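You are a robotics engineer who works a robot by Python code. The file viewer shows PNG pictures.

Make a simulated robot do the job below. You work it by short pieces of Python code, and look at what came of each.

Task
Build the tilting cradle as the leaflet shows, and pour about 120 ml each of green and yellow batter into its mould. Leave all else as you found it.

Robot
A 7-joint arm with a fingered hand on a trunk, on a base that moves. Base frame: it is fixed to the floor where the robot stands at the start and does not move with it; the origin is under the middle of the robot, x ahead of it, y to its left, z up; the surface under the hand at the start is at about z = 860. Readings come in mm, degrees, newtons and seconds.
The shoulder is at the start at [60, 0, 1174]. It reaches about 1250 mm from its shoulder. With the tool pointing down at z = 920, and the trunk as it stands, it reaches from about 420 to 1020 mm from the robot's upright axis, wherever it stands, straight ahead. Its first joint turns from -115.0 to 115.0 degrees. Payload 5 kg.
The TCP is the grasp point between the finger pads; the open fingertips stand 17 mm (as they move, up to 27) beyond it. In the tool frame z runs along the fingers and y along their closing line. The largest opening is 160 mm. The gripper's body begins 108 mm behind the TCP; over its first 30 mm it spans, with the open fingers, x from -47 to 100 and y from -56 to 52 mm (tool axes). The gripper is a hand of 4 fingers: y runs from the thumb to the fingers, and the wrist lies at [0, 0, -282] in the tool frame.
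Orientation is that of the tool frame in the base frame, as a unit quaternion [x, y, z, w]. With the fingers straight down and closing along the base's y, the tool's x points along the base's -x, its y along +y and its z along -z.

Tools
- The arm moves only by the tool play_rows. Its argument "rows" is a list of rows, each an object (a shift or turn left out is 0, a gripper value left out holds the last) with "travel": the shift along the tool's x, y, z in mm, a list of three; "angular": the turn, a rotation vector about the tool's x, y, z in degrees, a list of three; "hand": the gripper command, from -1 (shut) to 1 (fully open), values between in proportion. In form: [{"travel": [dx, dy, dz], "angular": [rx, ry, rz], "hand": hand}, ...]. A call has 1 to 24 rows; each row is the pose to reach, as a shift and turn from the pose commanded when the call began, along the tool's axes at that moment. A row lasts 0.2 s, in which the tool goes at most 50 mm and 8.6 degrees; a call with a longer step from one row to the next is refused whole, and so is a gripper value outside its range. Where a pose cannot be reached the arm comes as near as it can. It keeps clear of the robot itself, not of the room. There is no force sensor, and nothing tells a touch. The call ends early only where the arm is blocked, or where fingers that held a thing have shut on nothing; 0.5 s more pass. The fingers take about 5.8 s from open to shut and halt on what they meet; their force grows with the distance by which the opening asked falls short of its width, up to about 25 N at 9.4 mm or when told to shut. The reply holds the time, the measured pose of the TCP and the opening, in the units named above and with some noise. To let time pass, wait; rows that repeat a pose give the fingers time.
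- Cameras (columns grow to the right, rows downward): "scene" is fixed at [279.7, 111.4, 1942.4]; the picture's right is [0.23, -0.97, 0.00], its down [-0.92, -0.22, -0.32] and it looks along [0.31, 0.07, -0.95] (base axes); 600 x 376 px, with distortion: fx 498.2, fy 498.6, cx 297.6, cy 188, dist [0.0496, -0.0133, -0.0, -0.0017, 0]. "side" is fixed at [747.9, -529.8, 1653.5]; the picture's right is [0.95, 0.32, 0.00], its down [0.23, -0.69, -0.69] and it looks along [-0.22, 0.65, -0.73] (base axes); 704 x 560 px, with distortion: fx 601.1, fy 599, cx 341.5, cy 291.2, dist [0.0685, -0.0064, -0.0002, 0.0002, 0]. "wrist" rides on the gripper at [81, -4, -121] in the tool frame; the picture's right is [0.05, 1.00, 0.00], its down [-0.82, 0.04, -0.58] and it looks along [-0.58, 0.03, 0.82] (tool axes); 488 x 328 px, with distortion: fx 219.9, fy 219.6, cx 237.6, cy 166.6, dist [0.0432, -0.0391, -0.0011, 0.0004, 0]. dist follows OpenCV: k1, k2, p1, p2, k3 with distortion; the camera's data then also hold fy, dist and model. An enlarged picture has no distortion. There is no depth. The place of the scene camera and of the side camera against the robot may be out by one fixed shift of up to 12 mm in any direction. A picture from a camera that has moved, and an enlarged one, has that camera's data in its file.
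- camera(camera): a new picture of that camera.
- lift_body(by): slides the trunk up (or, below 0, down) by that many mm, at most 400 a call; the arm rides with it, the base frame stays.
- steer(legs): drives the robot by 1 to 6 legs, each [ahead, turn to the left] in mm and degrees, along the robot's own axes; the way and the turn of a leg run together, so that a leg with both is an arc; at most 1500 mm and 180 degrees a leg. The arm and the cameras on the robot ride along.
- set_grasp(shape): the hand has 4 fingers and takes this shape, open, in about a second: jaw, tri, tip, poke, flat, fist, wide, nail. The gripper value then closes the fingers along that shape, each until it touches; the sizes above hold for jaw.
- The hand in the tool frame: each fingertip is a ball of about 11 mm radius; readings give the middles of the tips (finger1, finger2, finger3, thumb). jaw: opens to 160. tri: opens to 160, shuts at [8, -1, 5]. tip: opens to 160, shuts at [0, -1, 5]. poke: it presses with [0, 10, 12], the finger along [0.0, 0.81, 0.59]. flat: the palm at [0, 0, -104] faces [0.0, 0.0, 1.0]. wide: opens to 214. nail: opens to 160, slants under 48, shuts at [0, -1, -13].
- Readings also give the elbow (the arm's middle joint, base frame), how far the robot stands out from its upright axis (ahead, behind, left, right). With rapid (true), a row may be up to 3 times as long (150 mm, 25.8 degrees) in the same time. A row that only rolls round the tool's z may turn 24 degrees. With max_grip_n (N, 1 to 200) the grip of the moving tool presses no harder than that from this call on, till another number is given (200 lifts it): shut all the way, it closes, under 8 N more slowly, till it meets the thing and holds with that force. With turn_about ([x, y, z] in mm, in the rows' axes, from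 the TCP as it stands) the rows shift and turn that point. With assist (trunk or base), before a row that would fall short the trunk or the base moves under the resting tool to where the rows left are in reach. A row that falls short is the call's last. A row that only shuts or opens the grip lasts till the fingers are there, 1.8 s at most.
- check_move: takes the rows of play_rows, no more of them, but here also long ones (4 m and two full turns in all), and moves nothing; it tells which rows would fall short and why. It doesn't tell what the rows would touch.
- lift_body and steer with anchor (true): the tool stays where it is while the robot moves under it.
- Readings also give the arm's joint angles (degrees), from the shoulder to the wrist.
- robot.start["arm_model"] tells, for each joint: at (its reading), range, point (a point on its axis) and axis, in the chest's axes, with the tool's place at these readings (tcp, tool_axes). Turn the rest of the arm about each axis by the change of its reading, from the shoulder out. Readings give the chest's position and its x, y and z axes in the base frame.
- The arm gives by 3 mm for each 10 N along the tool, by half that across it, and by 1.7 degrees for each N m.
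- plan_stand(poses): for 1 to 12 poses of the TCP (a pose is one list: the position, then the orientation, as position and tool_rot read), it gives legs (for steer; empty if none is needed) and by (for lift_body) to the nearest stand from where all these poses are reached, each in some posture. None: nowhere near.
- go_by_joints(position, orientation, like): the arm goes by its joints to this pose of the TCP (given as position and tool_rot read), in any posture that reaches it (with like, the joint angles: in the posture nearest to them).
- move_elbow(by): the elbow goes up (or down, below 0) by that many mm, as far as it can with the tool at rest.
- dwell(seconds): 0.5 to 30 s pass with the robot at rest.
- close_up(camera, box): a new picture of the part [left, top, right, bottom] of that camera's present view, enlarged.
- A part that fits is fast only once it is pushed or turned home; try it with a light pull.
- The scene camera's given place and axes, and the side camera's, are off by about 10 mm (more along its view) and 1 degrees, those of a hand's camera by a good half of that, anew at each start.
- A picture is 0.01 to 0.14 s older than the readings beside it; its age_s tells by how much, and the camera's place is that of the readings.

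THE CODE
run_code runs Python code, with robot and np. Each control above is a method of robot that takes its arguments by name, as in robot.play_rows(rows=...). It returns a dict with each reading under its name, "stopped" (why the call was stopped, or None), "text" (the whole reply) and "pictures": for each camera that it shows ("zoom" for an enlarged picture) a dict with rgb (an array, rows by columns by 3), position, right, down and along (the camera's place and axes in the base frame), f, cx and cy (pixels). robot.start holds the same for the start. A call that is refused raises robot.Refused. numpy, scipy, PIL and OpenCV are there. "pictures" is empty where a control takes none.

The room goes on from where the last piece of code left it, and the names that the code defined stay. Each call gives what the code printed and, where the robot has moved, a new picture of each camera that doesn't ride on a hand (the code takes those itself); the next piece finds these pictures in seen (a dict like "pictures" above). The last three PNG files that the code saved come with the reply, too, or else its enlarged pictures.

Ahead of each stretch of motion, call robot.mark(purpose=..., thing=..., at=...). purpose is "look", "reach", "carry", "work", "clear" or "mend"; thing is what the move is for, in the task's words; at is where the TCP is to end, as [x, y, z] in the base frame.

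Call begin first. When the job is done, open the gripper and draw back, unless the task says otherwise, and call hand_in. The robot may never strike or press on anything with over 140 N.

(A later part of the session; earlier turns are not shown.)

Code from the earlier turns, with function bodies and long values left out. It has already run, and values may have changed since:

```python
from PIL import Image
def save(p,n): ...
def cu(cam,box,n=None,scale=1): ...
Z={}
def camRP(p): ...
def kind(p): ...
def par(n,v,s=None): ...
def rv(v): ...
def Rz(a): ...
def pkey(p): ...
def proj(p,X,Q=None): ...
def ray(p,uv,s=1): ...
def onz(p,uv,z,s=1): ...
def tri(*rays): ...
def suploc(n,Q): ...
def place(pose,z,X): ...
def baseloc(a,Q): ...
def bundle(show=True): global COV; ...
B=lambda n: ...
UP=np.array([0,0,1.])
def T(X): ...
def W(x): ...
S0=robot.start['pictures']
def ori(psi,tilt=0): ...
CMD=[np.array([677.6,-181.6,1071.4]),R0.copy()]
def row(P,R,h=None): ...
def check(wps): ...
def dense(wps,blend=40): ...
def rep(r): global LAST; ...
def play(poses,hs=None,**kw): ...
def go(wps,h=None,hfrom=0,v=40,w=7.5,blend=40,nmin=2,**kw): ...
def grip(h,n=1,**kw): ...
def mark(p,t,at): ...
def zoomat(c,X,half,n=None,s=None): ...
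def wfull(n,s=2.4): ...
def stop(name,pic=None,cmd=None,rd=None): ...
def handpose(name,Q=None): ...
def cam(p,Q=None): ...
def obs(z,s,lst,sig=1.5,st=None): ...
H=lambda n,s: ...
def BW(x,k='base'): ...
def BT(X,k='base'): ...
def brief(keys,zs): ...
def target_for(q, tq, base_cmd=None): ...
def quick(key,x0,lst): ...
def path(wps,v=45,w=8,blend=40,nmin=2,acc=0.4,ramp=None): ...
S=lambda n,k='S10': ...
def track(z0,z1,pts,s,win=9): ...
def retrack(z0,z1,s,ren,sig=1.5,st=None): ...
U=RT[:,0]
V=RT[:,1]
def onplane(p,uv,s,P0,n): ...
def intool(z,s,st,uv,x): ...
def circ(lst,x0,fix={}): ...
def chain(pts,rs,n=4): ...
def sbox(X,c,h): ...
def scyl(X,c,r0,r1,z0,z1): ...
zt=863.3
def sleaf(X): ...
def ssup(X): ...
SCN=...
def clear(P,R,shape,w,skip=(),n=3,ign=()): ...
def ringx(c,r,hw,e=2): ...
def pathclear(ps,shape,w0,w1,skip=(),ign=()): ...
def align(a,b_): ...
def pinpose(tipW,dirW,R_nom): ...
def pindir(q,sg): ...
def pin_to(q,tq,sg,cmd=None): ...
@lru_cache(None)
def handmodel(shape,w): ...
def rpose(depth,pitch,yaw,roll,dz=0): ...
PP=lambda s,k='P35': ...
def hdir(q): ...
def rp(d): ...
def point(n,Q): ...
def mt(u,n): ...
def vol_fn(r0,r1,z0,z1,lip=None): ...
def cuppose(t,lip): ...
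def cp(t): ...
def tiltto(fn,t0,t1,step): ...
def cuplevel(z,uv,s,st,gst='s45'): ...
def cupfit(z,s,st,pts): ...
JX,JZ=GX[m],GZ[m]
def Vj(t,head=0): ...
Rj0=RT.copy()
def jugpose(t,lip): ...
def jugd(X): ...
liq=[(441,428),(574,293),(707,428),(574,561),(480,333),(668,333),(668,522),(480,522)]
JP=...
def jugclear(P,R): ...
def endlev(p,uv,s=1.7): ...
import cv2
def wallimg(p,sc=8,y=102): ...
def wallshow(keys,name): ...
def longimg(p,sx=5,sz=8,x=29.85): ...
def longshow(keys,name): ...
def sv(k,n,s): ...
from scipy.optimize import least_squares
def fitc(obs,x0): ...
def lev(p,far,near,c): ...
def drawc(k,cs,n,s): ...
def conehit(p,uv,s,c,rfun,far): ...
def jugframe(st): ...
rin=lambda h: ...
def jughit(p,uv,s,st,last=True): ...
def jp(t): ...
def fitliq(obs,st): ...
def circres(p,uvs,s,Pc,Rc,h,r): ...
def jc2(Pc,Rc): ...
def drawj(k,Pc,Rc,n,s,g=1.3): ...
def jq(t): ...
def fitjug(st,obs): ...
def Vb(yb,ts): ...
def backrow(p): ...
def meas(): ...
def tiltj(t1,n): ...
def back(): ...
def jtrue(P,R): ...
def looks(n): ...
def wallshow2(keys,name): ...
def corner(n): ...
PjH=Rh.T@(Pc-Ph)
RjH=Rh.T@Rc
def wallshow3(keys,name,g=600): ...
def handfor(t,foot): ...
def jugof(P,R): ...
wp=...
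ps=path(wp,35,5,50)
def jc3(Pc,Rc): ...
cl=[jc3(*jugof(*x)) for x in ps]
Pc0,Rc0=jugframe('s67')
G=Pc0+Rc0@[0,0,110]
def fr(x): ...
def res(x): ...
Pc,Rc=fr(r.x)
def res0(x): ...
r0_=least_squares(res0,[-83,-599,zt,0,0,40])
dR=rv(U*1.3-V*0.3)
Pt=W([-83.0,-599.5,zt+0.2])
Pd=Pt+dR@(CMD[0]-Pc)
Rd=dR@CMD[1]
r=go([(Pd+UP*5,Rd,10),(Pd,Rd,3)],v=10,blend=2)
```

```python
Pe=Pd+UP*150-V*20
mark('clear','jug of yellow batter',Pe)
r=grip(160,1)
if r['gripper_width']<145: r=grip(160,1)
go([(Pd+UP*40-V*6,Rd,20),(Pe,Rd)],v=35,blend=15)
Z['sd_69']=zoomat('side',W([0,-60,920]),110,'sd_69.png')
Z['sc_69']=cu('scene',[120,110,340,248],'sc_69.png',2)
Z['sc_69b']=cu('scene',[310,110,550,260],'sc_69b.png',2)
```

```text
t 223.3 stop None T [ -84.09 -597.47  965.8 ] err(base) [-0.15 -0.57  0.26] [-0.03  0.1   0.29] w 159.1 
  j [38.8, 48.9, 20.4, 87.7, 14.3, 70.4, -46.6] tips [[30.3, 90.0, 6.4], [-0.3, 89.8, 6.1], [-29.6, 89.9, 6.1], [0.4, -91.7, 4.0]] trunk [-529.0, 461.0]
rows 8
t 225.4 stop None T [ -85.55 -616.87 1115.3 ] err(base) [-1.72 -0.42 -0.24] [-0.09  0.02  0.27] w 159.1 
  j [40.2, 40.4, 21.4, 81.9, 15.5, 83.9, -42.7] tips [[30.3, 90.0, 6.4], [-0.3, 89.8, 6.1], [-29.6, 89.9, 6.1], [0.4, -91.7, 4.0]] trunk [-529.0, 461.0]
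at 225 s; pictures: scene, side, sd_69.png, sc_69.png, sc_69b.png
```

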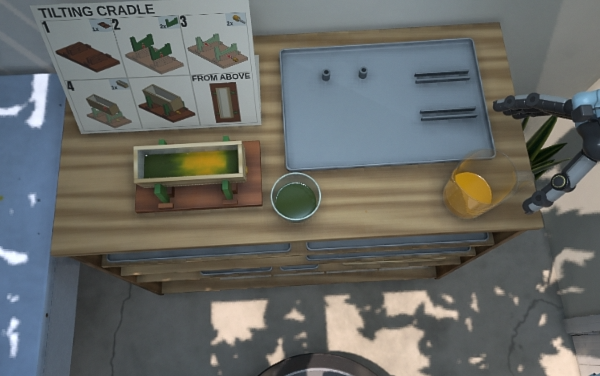

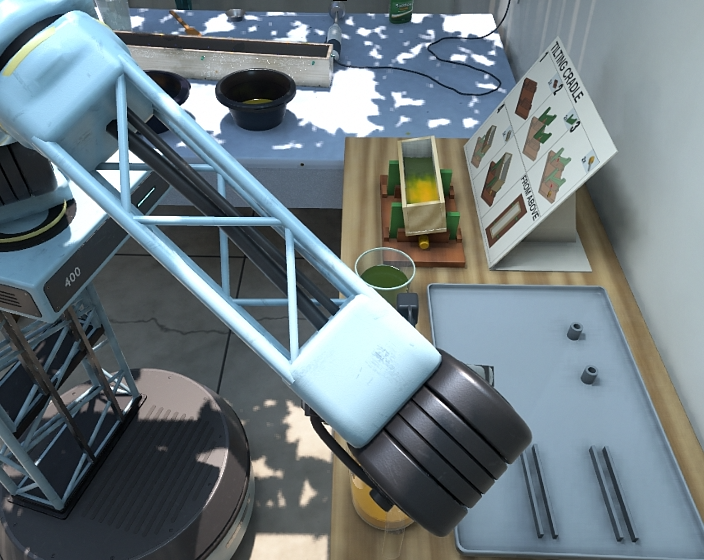

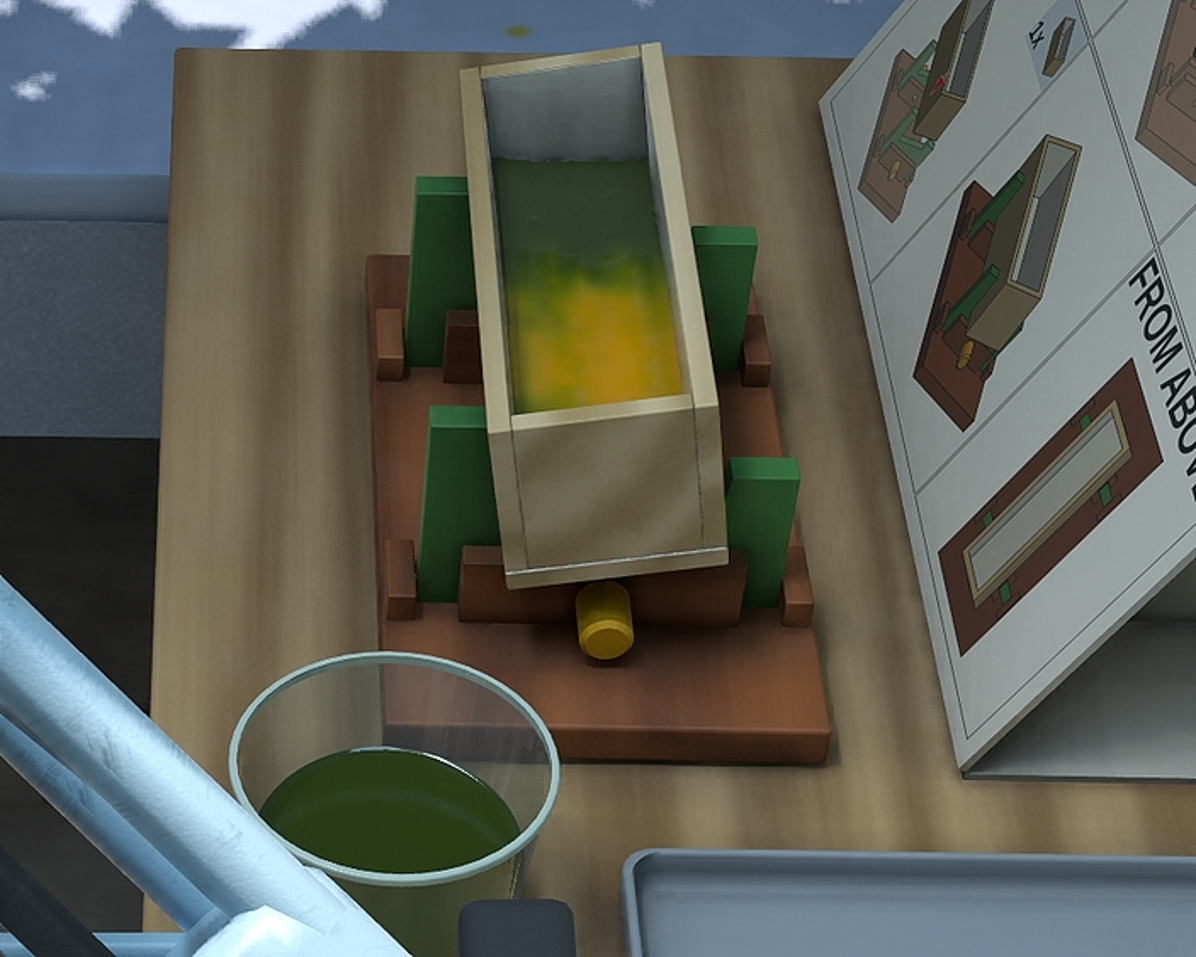

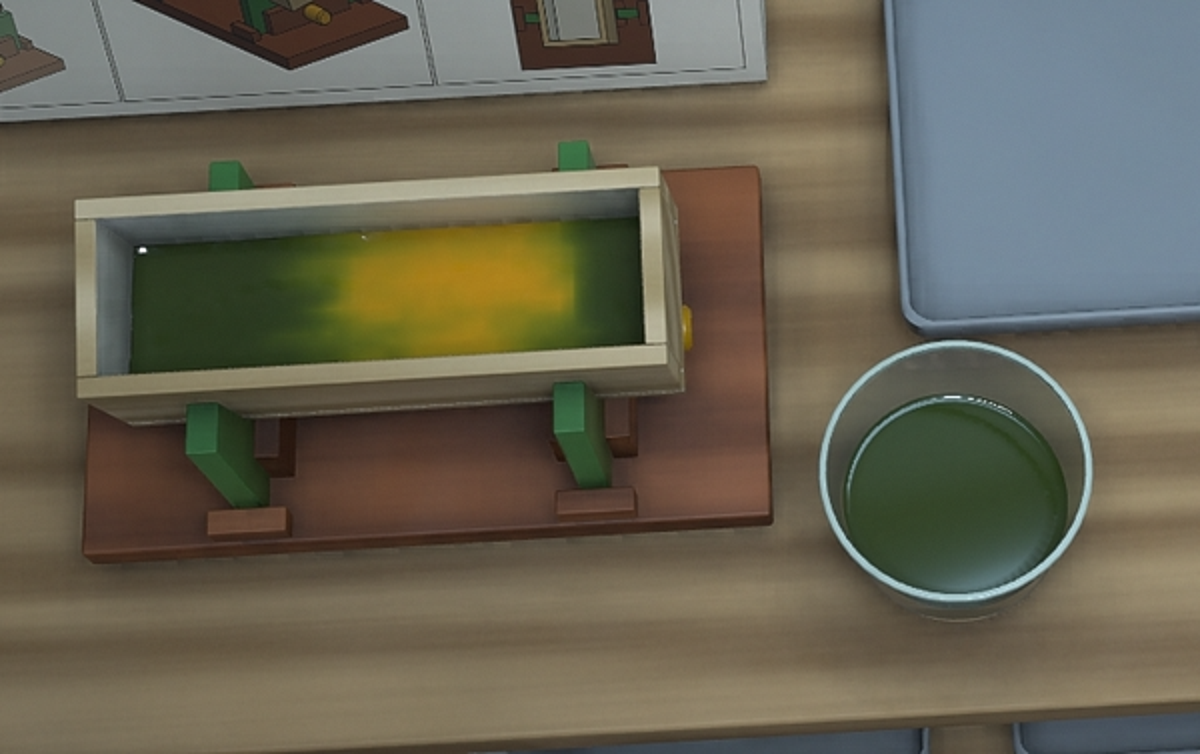

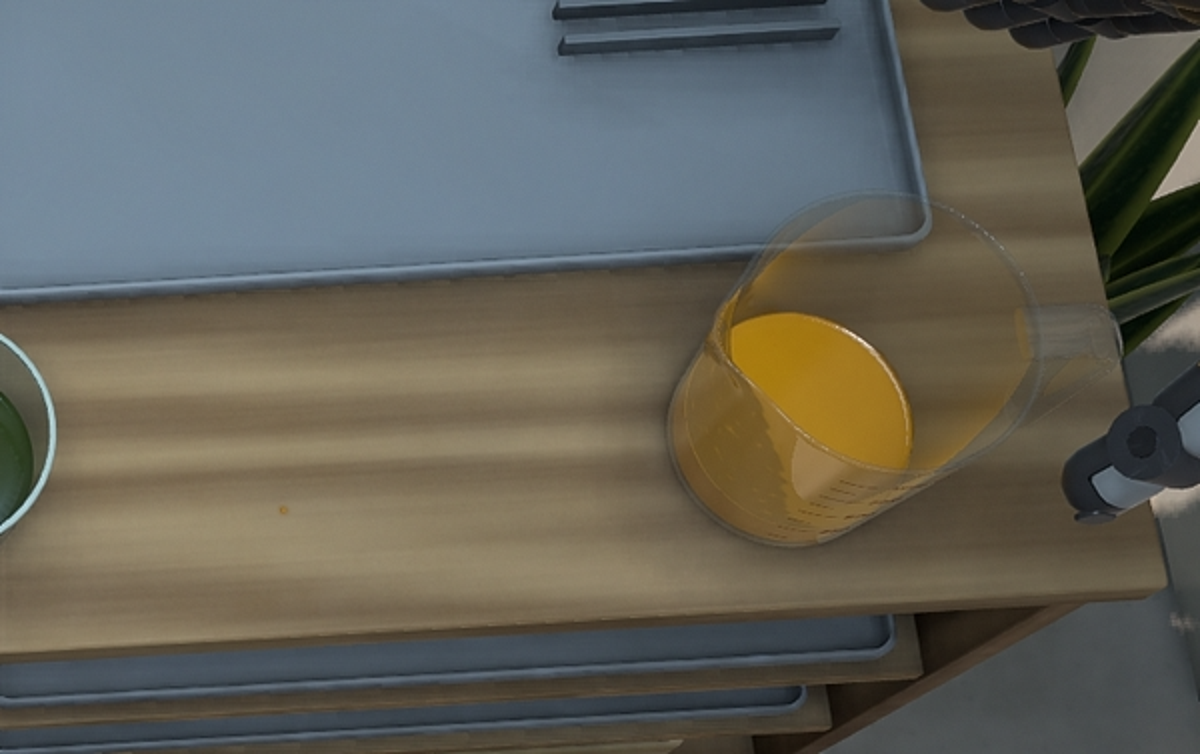

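```python
Z['sd_70']=zoomat('side',W([0,60,955]),50)
wallshow(['sd_57','sd_70'],'wall.png')
for k in ['sd_44','sd_57','sd_70']:
    im,xs,zs=wallimg(Z[k]); o=[]
    for x0 in (-20,-10,0,10,20):
        c=im[:,np.abs(xs-x0)<1.5].astype(float).mean(1)[:,2]; g=np.abs(np.gradient(cv2.GaussianBlur(c[:,None],(0,0),2)[:,0])); m=(zs>2)&(zs<40)
        o.append(round(float(zs[m][g[m].argmax()]),1))
    print(k,o,np.mean(o))
cu('scene',[35,0,285,150],'leaf.png',2.2)
Image.fromarray(np.hstack([np.array(S0['scene']['rgb'],dtype=np.uint8),np.array(seen['scene']['rgb'],dtype=np.uint8)])).save('cmp.png')
```

```text
sd_44 [7.1, 7.1, 7.0, 7.0, 6.9] 7.0200000000000005
sd_57 [19.1, 17.2, 15.6, 13.8, 12.1] 15.559999999999999
sd_70 [30.2, 27.8, 26.4, 24.9, 23.2] 26.5
at 225 s; pictures: wall.png, leaf.png, cmp.png
```

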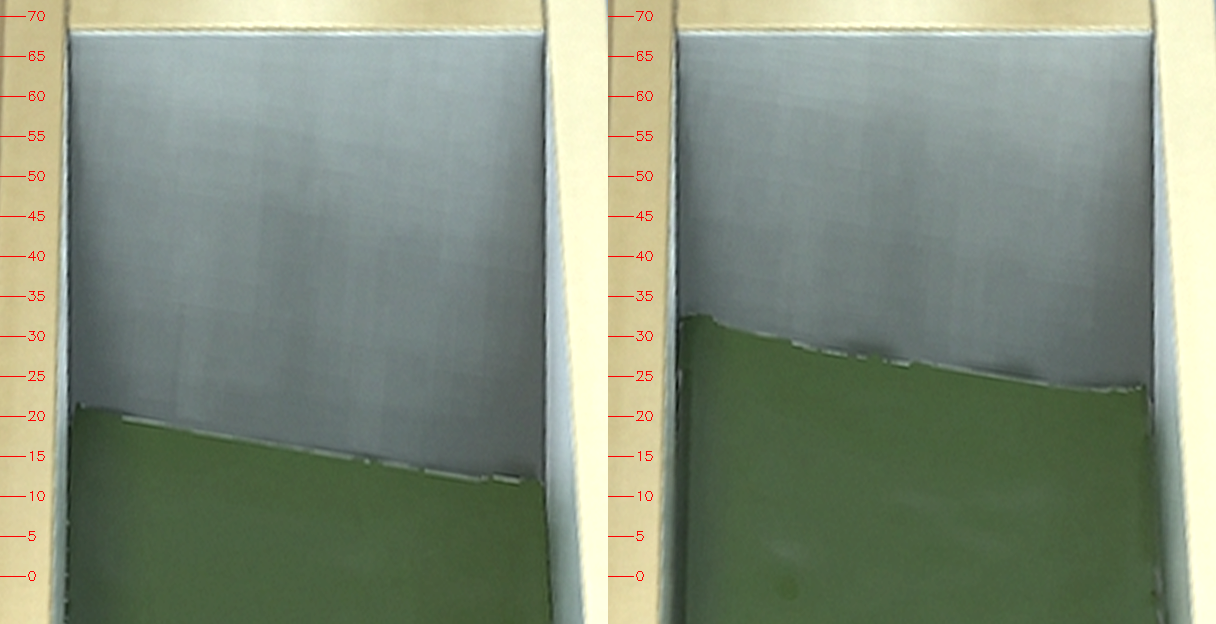

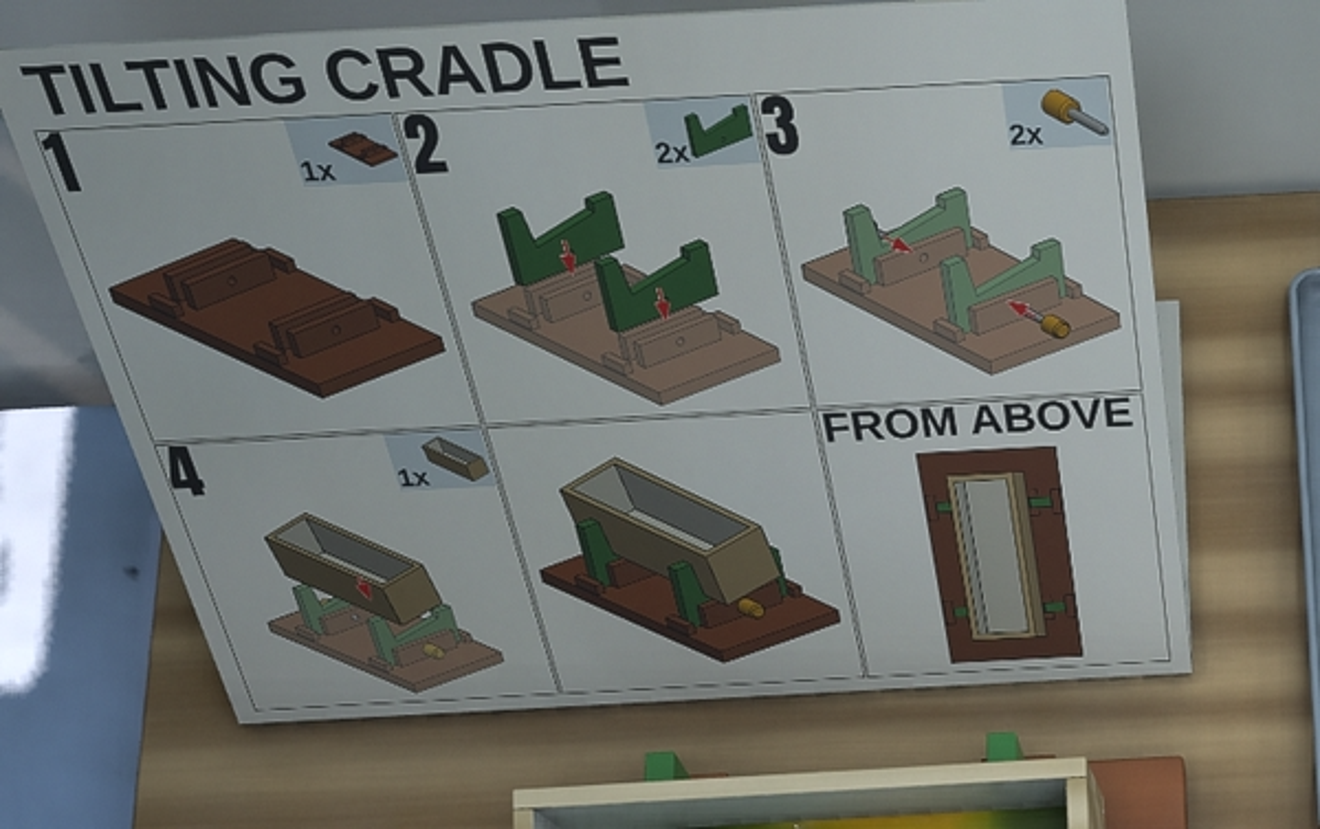

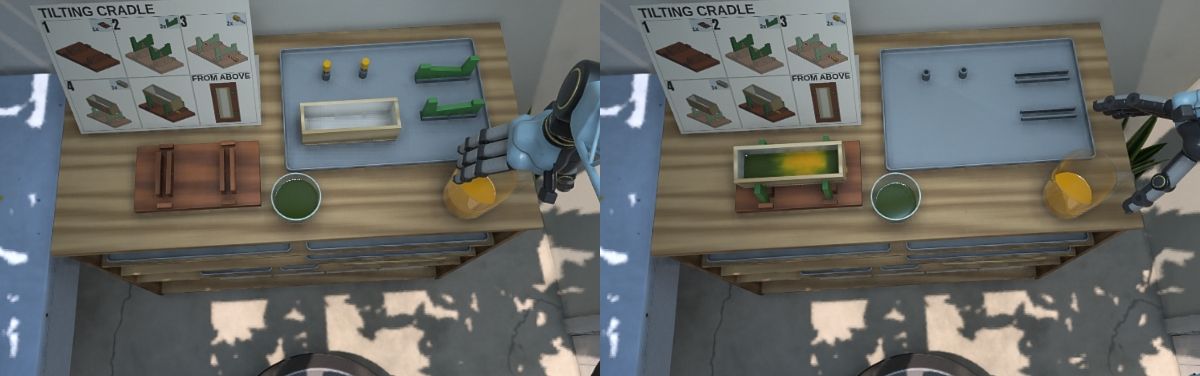

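Request:
hand_in()

```text
Handed in.
```

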